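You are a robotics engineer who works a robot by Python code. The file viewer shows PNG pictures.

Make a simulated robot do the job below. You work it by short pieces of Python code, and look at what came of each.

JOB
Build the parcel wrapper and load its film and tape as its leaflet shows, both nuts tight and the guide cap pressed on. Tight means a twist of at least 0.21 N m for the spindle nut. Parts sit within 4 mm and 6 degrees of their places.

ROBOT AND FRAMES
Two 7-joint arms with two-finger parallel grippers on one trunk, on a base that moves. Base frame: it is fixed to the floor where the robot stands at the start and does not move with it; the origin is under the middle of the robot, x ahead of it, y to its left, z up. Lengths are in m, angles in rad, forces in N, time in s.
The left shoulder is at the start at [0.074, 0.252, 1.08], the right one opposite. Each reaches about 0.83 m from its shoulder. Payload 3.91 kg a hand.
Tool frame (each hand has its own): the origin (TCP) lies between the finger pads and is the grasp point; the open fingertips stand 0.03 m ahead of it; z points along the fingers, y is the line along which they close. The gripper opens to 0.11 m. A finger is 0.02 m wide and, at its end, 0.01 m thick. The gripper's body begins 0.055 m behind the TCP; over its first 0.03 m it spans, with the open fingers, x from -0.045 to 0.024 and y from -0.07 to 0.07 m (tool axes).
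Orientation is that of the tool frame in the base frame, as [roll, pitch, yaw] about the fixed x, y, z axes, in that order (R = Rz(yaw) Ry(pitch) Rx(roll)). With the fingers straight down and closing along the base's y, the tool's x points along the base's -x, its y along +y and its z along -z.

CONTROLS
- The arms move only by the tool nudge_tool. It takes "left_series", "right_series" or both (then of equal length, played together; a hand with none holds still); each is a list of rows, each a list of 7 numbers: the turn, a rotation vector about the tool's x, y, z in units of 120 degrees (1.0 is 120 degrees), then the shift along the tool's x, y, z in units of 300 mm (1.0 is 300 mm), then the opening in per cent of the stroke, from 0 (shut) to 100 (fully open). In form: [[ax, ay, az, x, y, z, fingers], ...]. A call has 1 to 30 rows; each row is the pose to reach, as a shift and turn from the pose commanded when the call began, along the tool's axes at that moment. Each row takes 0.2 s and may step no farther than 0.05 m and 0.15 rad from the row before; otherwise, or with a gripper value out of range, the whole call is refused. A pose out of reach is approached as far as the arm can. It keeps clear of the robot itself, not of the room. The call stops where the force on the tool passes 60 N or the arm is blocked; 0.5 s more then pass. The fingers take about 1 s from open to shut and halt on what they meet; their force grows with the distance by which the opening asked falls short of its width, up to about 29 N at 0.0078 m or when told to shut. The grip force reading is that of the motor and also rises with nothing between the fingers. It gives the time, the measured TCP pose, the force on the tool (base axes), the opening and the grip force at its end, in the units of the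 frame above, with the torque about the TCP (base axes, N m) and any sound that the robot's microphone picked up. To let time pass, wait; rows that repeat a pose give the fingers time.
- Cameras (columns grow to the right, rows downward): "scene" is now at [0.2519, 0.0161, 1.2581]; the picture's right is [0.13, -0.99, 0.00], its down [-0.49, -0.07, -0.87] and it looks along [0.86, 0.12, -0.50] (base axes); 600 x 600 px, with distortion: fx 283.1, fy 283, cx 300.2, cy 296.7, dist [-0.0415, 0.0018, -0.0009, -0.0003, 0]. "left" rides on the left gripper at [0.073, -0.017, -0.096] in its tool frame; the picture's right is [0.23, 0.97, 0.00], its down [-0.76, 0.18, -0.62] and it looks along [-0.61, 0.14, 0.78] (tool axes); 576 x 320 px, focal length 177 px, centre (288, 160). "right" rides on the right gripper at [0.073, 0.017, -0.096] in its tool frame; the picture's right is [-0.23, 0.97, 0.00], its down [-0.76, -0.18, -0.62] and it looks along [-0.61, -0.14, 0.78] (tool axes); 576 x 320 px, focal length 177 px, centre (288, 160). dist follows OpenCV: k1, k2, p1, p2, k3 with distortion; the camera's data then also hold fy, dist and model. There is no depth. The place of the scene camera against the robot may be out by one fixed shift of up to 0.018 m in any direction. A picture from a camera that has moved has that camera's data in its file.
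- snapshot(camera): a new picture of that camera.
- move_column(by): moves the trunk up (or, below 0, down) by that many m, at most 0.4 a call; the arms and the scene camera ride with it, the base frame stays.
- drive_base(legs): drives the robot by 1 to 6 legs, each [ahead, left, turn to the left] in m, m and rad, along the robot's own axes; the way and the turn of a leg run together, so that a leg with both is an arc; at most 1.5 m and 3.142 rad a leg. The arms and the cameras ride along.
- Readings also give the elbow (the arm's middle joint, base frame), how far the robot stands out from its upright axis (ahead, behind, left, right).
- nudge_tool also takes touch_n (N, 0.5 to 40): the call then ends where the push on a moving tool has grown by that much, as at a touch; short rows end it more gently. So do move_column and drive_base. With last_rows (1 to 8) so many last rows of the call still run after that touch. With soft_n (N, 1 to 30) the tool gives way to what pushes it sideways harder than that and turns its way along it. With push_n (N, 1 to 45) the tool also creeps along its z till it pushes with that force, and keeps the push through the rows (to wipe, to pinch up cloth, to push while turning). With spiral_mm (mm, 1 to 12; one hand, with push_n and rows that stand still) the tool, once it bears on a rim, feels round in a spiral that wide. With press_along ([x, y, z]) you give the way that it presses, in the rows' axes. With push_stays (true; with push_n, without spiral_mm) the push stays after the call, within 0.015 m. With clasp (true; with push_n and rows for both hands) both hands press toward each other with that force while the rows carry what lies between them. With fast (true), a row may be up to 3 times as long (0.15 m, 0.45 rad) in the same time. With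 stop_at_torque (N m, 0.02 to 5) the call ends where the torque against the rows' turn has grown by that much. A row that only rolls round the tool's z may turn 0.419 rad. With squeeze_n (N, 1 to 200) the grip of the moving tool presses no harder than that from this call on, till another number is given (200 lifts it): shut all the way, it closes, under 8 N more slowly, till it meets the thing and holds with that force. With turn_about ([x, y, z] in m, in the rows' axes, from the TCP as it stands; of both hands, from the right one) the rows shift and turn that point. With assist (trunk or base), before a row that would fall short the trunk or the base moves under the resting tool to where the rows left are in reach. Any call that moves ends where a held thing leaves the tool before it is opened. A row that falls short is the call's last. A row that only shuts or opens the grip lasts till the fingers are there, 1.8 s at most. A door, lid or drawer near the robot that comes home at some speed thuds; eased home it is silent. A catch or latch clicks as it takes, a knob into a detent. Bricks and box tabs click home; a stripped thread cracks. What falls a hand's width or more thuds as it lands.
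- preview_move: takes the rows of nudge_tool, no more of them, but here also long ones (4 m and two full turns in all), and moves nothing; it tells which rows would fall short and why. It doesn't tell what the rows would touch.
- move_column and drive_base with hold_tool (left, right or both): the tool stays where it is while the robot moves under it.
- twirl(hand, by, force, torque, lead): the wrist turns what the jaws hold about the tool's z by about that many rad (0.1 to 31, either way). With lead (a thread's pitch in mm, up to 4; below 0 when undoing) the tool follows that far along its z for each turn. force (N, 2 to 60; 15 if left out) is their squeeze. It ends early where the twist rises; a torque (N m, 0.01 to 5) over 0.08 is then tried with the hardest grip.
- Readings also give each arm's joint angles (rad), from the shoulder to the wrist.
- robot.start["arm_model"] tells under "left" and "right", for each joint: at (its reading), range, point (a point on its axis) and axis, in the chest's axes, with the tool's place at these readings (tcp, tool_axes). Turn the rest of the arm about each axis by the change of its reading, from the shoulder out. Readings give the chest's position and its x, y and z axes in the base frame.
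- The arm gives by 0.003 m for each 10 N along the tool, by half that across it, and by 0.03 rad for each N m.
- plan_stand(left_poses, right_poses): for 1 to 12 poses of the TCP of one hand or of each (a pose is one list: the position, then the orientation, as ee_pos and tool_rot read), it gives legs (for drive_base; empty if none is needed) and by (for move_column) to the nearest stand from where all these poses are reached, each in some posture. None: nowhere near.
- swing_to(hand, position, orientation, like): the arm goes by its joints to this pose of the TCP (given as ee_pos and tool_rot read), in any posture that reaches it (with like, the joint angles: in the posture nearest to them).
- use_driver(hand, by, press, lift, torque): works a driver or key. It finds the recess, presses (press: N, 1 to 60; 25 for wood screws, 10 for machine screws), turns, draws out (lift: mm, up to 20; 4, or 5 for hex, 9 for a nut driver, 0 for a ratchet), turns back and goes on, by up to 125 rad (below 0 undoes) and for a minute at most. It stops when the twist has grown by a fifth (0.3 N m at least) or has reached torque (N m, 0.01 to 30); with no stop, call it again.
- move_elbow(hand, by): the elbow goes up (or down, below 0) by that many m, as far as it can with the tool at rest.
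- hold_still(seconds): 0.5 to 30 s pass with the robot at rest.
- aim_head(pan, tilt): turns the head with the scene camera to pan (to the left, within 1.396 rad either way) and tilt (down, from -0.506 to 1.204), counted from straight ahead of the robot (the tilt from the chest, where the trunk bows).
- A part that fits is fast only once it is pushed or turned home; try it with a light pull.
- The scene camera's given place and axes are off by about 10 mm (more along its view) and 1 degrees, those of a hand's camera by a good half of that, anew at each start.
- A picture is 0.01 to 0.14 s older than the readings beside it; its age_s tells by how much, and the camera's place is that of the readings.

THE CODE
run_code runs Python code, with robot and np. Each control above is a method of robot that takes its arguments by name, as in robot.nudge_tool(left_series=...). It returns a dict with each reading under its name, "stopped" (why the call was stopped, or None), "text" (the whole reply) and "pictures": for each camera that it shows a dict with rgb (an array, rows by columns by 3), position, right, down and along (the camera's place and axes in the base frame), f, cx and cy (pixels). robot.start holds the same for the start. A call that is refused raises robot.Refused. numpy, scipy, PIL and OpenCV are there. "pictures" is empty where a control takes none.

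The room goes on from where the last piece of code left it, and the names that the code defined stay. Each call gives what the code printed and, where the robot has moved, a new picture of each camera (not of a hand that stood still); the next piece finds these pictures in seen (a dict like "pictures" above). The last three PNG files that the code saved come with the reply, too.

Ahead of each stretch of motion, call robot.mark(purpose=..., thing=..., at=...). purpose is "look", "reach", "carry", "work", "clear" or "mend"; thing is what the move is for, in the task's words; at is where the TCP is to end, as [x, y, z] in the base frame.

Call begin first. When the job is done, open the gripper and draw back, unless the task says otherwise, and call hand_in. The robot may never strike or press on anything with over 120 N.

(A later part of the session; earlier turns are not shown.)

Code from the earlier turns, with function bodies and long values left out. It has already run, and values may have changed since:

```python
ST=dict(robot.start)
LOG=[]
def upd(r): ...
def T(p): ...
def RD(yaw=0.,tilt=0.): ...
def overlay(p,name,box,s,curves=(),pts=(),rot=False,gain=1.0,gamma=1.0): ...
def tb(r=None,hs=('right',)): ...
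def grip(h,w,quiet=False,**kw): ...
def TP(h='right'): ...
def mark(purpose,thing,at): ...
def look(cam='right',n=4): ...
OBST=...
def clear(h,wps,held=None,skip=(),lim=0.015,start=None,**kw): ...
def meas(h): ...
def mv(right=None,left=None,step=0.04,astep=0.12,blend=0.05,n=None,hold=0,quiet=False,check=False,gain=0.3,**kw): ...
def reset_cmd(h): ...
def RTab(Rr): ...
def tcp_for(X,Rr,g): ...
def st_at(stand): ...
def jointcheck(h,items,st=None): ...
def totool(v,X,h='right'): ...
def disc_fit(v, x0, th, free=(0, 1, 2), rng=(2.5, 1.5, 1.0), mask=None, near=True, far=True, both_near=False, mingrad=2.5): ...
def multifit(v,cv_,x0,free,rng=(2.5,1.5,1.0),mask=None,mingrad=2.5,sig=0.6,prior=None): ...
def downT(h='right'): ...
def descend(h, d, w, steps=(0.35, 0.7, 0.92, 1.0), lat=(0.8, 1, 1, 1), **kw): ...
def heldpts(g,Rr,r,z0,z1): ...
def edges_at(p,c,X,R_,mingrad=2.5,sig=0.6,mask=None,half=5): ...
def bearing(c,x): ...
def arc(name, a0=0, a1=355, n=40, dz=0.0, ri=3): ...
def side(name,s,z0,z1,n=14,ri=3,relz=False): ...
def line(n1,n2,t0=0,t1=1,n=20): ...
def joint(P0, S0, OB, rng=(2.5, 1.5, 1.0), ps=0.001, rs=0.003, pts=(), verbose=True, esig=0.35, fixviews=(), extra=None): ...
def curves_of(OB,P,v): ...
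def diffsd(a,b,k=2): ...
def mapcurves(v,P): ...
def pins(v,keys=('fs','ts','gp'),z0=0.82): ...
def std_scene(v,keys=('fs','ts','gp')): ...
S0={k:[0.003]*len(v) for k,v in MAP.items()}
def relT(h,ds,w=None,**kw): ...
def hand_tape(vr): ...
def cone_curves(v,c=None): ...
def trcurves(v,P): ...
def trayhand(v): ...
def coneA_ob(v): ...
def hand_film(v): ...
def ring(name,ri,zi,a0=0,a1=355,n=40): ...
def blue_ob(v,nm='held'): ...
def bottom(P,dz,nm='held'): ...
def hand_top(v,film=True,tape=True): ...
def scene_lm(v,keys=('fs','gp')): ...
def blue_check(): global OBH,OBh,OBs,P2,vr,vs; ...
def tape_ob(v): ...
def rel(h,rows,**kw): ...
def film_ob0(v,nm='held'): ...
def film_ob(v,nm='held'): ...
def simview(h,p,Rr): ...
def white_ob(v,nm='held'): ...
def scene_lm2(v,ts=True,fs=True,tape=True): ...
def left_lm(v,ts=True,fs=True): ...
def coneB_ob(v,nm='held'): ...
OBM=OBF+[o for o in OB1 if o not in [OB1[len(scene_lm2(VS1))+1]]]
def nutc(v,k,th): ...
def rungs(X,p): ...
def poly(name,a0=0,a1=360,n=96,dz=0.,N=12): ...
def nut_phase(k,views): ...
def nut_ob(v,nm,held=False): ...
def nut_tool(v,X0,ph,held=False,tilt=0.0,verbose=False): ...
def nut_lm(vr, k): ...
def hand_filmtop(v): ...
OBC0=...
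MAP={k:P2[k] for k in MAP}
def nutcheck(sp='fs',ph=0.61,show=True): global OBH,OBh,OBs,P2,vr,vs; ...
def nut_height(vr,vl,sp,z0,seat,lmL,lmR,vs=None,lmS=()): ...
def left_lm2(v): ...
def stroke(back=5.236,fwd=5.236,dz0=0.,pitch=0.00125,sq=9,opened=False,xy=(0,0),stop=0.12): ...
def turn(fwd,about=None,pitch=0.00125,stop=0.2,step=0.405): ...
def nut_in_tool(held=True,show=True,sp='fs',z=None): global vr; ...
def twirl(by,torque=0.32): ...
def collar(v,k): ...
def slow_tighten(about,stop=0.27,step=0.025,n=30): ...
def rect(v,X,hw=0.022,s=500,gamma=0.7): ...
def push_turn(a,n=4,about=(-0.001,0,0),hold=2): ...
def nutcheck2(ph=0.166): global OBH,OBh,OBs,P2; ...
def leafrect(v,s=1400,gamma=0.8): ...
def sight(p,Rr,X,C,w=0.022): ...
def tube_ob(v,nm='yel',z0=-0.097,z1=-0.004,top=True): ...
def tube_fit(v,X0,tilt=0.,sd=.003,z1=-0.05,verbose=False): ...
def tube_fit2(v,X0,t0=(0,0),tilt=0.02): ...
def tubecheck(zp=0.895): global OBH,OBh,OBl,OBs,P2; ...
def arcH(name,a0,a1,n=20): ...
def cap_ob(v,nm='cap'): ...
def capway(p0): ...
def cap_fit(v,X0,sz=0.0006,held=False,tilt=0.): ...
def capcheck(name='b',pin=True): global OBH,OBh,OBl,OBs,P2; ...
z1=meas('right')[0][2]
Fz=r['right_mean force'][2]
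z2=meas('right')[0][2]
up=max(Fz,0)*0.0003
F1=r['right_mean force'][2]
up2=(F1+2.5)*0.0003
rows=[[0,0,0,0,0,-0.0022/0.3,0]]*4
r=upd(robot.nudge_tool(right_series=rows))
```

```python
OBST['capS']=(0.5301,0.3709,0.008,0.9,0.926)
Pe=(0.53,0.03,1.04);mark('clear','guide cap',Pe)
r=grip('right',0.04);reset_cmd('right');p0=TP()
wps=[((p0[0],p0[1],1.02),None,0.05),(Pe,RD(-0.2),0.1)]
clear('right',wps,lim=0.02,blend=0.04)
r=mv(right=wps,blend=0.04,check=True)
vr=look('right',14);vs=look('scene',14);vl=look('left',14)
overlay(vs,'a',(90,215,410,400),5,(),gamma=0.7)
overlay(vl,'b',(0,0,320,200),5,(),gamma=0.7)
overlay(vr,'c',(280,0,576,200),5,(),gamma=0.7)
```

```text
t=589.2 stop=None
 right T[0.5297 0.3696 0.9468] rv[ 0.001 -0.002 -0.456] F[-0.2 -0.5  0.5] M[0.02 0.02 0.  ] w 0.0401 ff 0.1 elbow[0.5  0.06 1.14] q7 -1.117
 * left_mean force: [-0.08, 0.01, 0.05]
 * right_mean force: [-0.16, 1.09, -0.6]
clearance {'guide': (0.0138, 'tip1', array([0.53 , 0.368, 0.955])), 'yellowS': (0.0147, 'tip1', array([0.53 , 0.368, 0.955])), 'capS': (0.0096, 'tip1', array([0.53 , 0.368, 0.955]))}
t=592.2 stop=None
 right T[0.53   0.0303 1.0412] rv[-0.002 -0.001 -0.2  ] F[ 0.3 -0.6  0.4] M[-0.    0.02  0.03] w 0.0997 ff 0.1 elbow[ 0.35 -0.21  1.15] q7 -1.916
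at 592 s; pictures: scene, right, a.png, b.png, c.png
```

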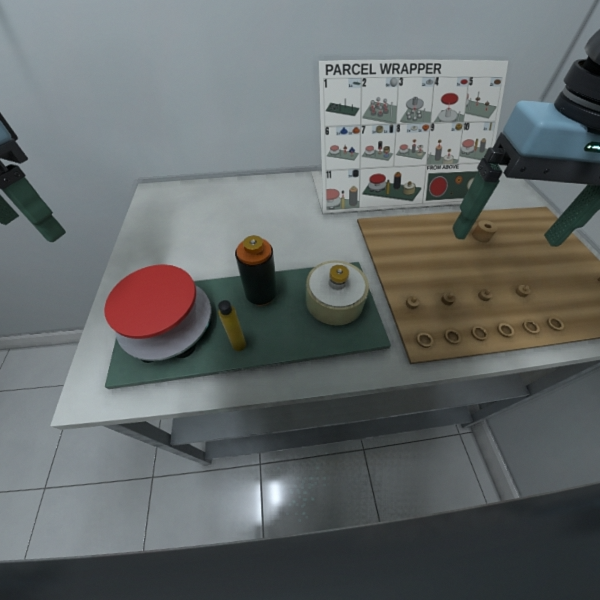

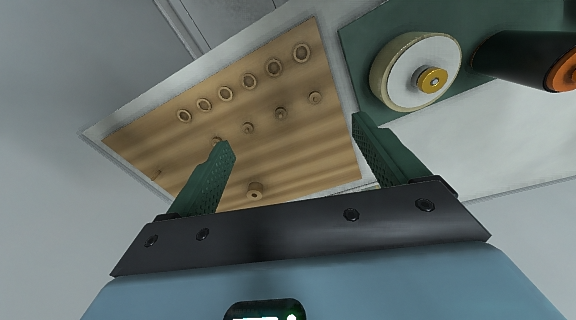

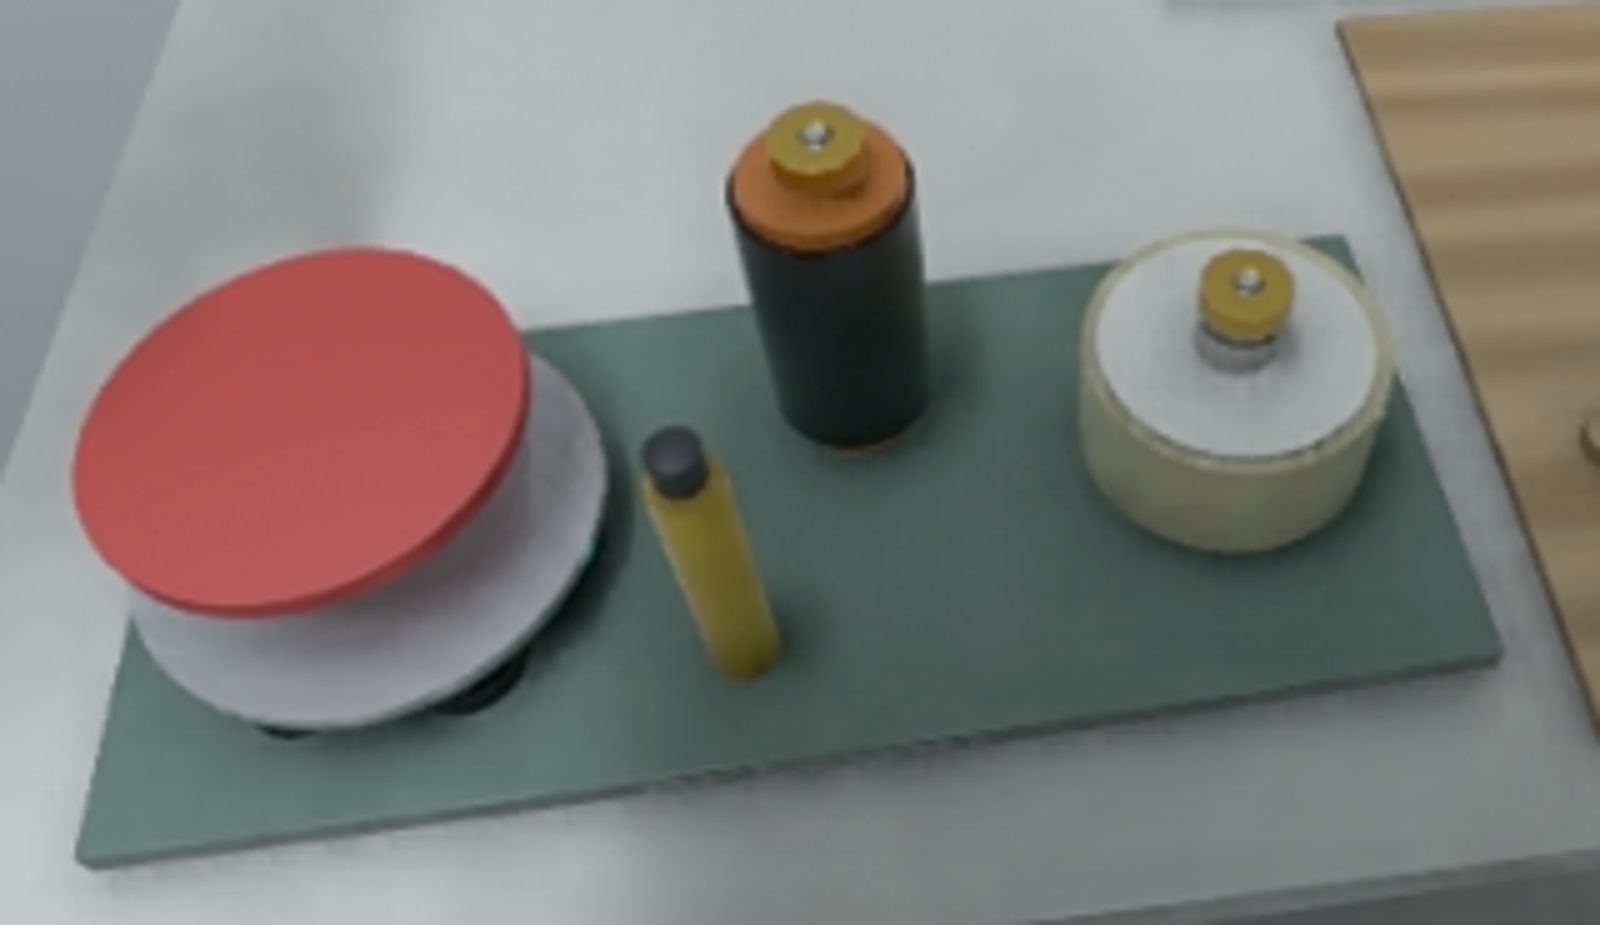

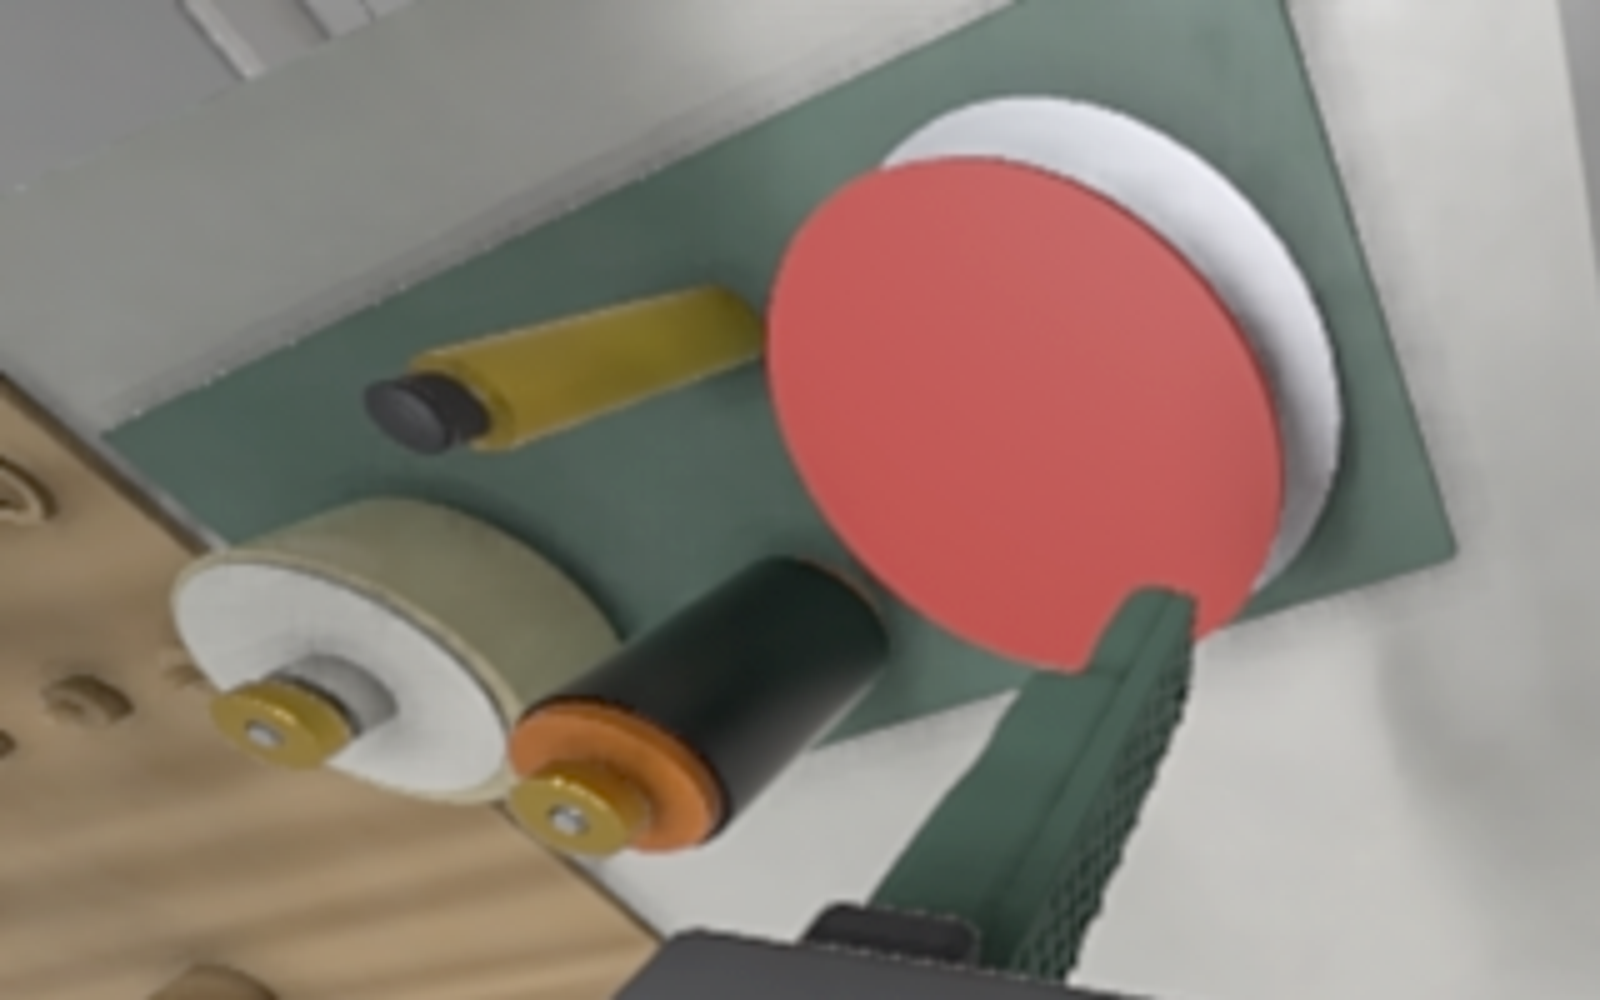

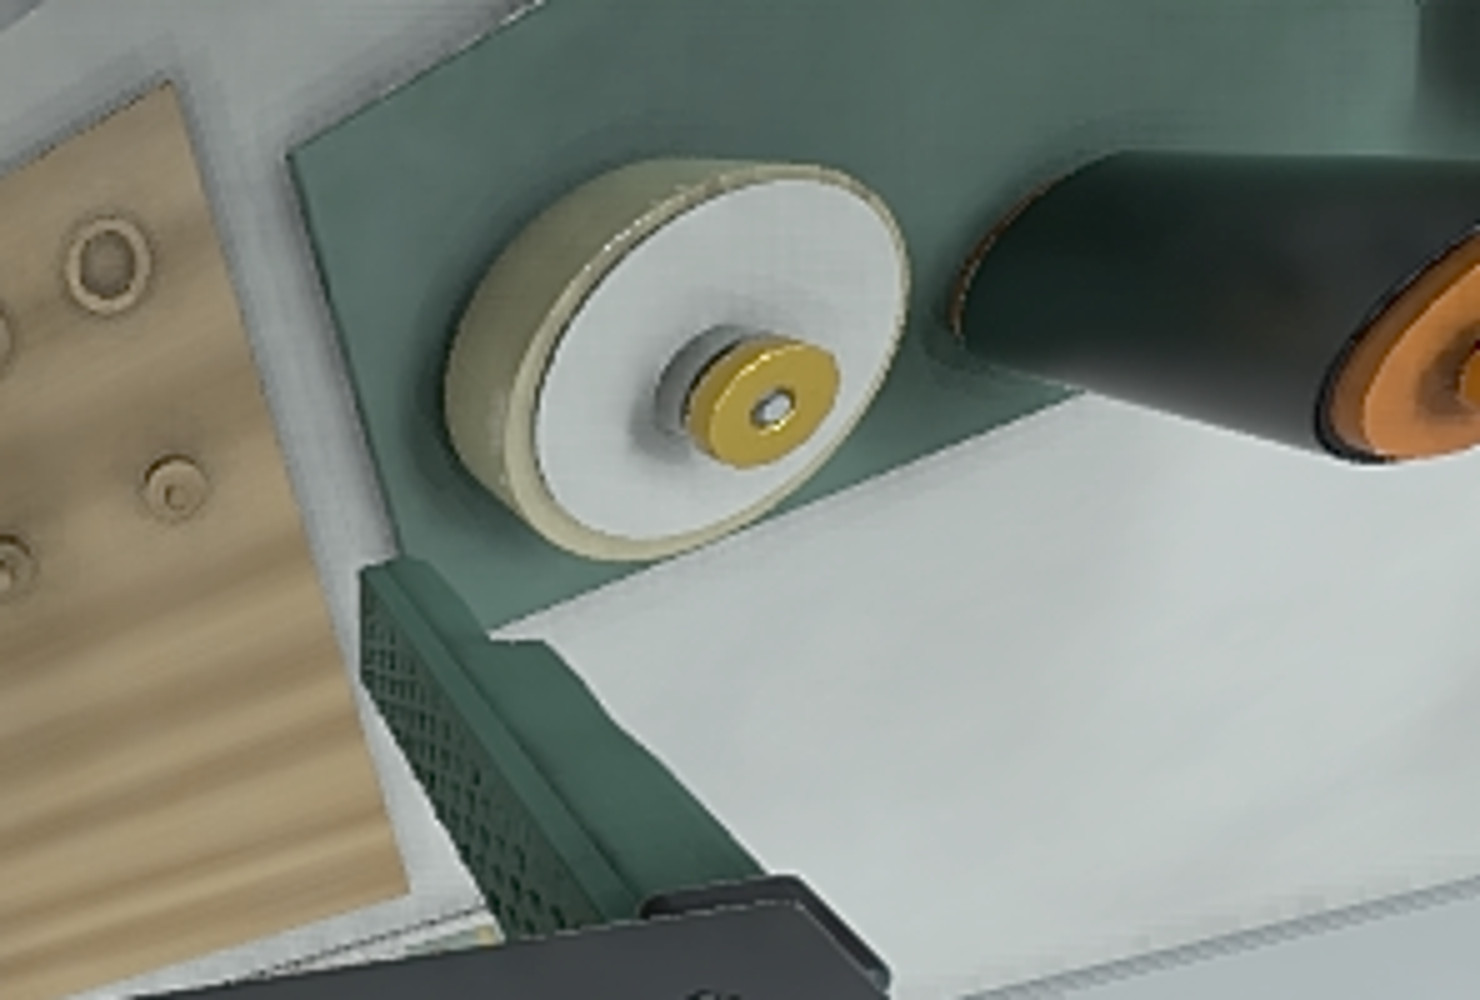

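```python
print([(l['time_s'],l['heard']) for l in LOG if 'heard' in l])
Pq=dict(MAP,capS=np.array([0.5301,0.3709,0.9258,0.0079,0.0119]),nF=np.array([0.6269,0.3304,0.944,0.0147,0.0045]),nT=np.array([0.5926,0.2035,0.9025,0.0147,0.0045]),tt=np.array([0.579,0.488,0.842,0.075]))
Sq=dict(S0,capS=[.002,.002,.002,0,0],nF=[.002,.002,.002,0,0],nT=[.002,.002,.002,0,0],tt=[.002,.002,.002,.0003])
for k in('tapeS','filmS','whiteS','coneS','yelS','red'): Sq[k]=[.002,.002,.002]+[0]*(len(Pq[k])-3)
ob=[(vs,line('BL','BR',0.3,0.43)),(vs,line('BR','FR',0.4,0.97)),(vs,line('FL','BL',0.03,0.35)),(vs,arc('red',90,270)),(vs,arc('tt',-40,100)),(vs,arc('whiteS',-130,130)),(vs,arc('tapeS',-60,60,dz=-0.048)),(vs,arc('tapeS',100,140)),(vs,arc('tapeS',220,250)),(vs,arc('coneS',-60,60,dz=-0.006)),(vs,arc('nF',130,230)),(vs,arc('nT',110,250)),(vs,arc('capS',100,260)),(vs,arc('yelS',-70,70,dz=-0.1))]
for v in(vs,vl): ob+=[(v,side('filmS',s,0.84,0.915)) for s in(-1,1)]+[(v,side('yelS',s,0.83,0.905)) for s in(-1,1)]
ob+=[(vl,arc('red',-100,120)),(vl,line('FL','BL',0.03,0.97)),(vl,arc('tapeS',-60,20)),(vl,arc('capS',100,260)),(vl,arc('nF',110,250)),(vl,arc('nT',110,250)),(vl,arc('coneS',-60,60,dz=-0.006))]
ob+=[(vr,arc('whiteS')),(vr,arc('tapeS',110,250)),(vr,arc('tapeS',-60,60,dz=-0.048)),(vr,arc('nT',100,260)),(vr,line('BR','FR',0.5,0.97))]+[(vr,side('filmS',s,0.84,0.9)) for s in(-1,1)]
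PF=joint(Pq,Sq,OBM+OBC0+ob,rng=(3,2,1.2,1),verbose=False,ps=0.0012)
for k,ref in(('tapeS','ts'),('whiteS','ts'),('nT','ts'),('filmS','fs'),('coneS','fs'),('nF','fs'),('yelS','gp'),('capS','gp'),('red','tt')):
    print(k,'offset mm',((PF[k][:2]-PF[ref][:2])*1000).round(1),'top z',round(PF[k][2],4))
print('tt',PF['tt'].round(4),'base moved mm',[((PF[k]-MAP[k])*1000).round(1) for k in('BL','BR','FL','FR')])
overlay(vs,'a',(90,215,410,400),5,curves_of(ob,PF,vs),gamma=0.7)
print(ST['left_width'],ST['right_width'],T(ST['left_ee_pos']),T(ST['right_ee_pos']))
```

```text
[(585.2, 'snap')]
tapeS offset mm [ 2.3 -0.8] top z 0.8692
whiteS offset mm [-0.5  0.8] top z 0.8732
nT offset mm [-0.1  0.2] top z 0.9007
filmS offset mm [0.7 1. ] top z 0.9224
coneS offset mm [0.  0.5] top z 0.9285
nF offset mm [-2.9 -0.4] top z 0.9455
yelS offset mm [0. 0.] top z 0.9131
capS offset mm [-0.2 -0.1] top z 0.9271
red offset mm [ 0.2 -0. ] top z 0.8952
tt [0.579  0.488  0.8423 0.075 ] base moved mm [array([ 0.2,  0. , -0.2]), array([ 0.3, -0.2, -0.4]), array([ 0. , -0.1,  0.1]), array([ 0. , -0.5, -1.1])]
0.0765 0.0997 [0.6103 0.5895 1.0416] [0.53   0.0305 1.0418]
at 592 s; pictures: a.png
```

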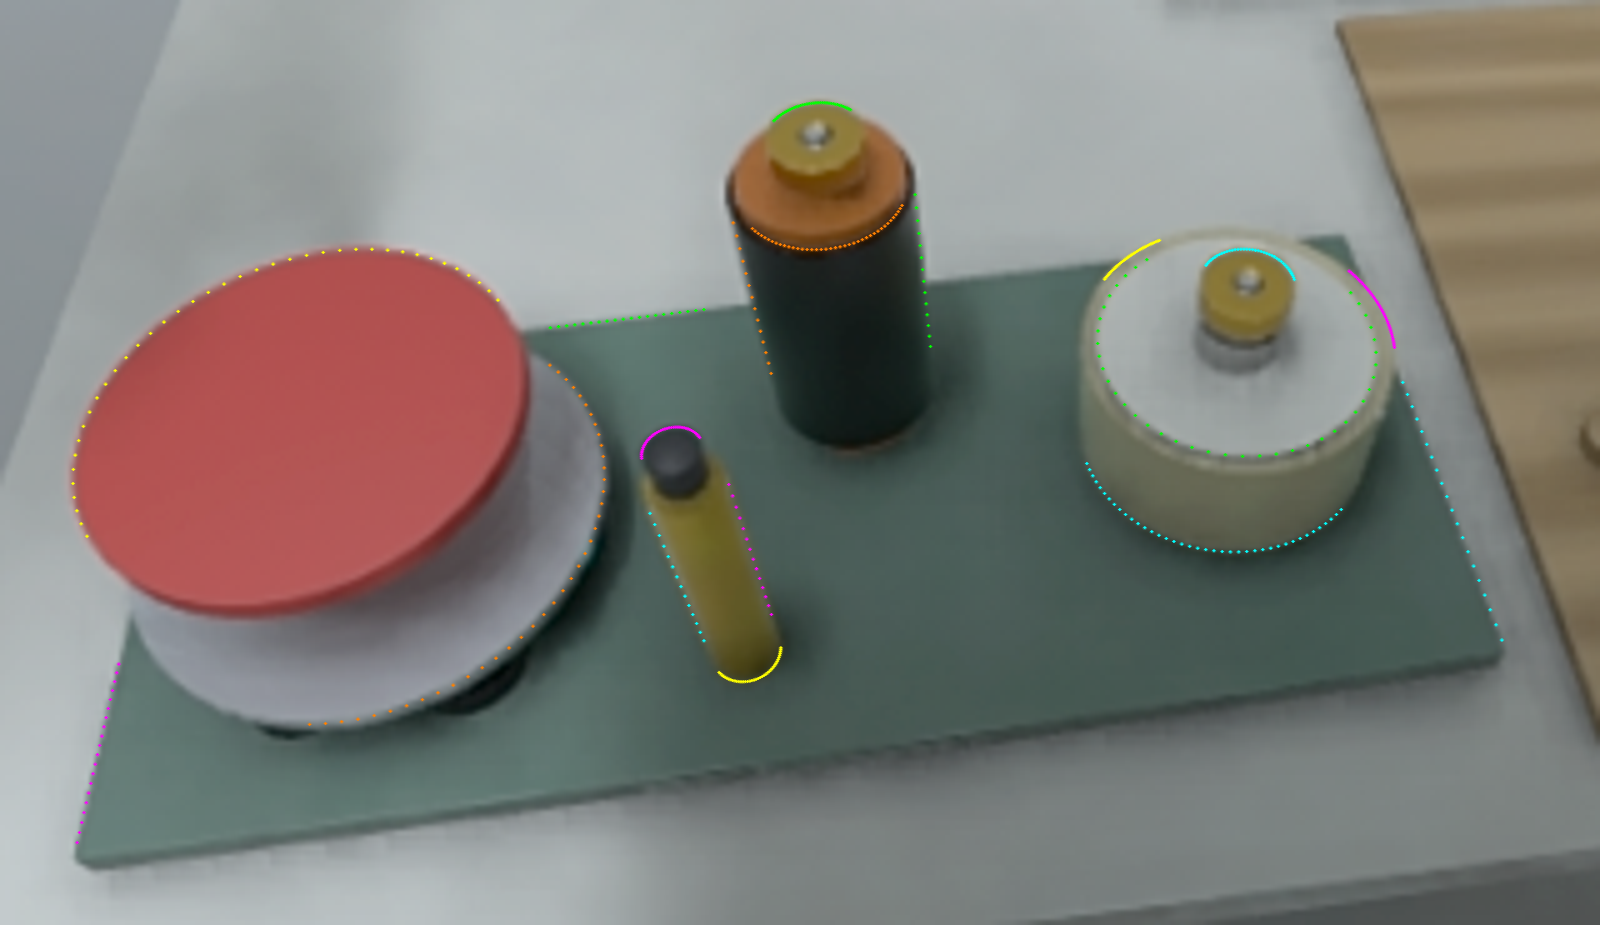

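Request:
hand_in()

```text
Handed in.
```

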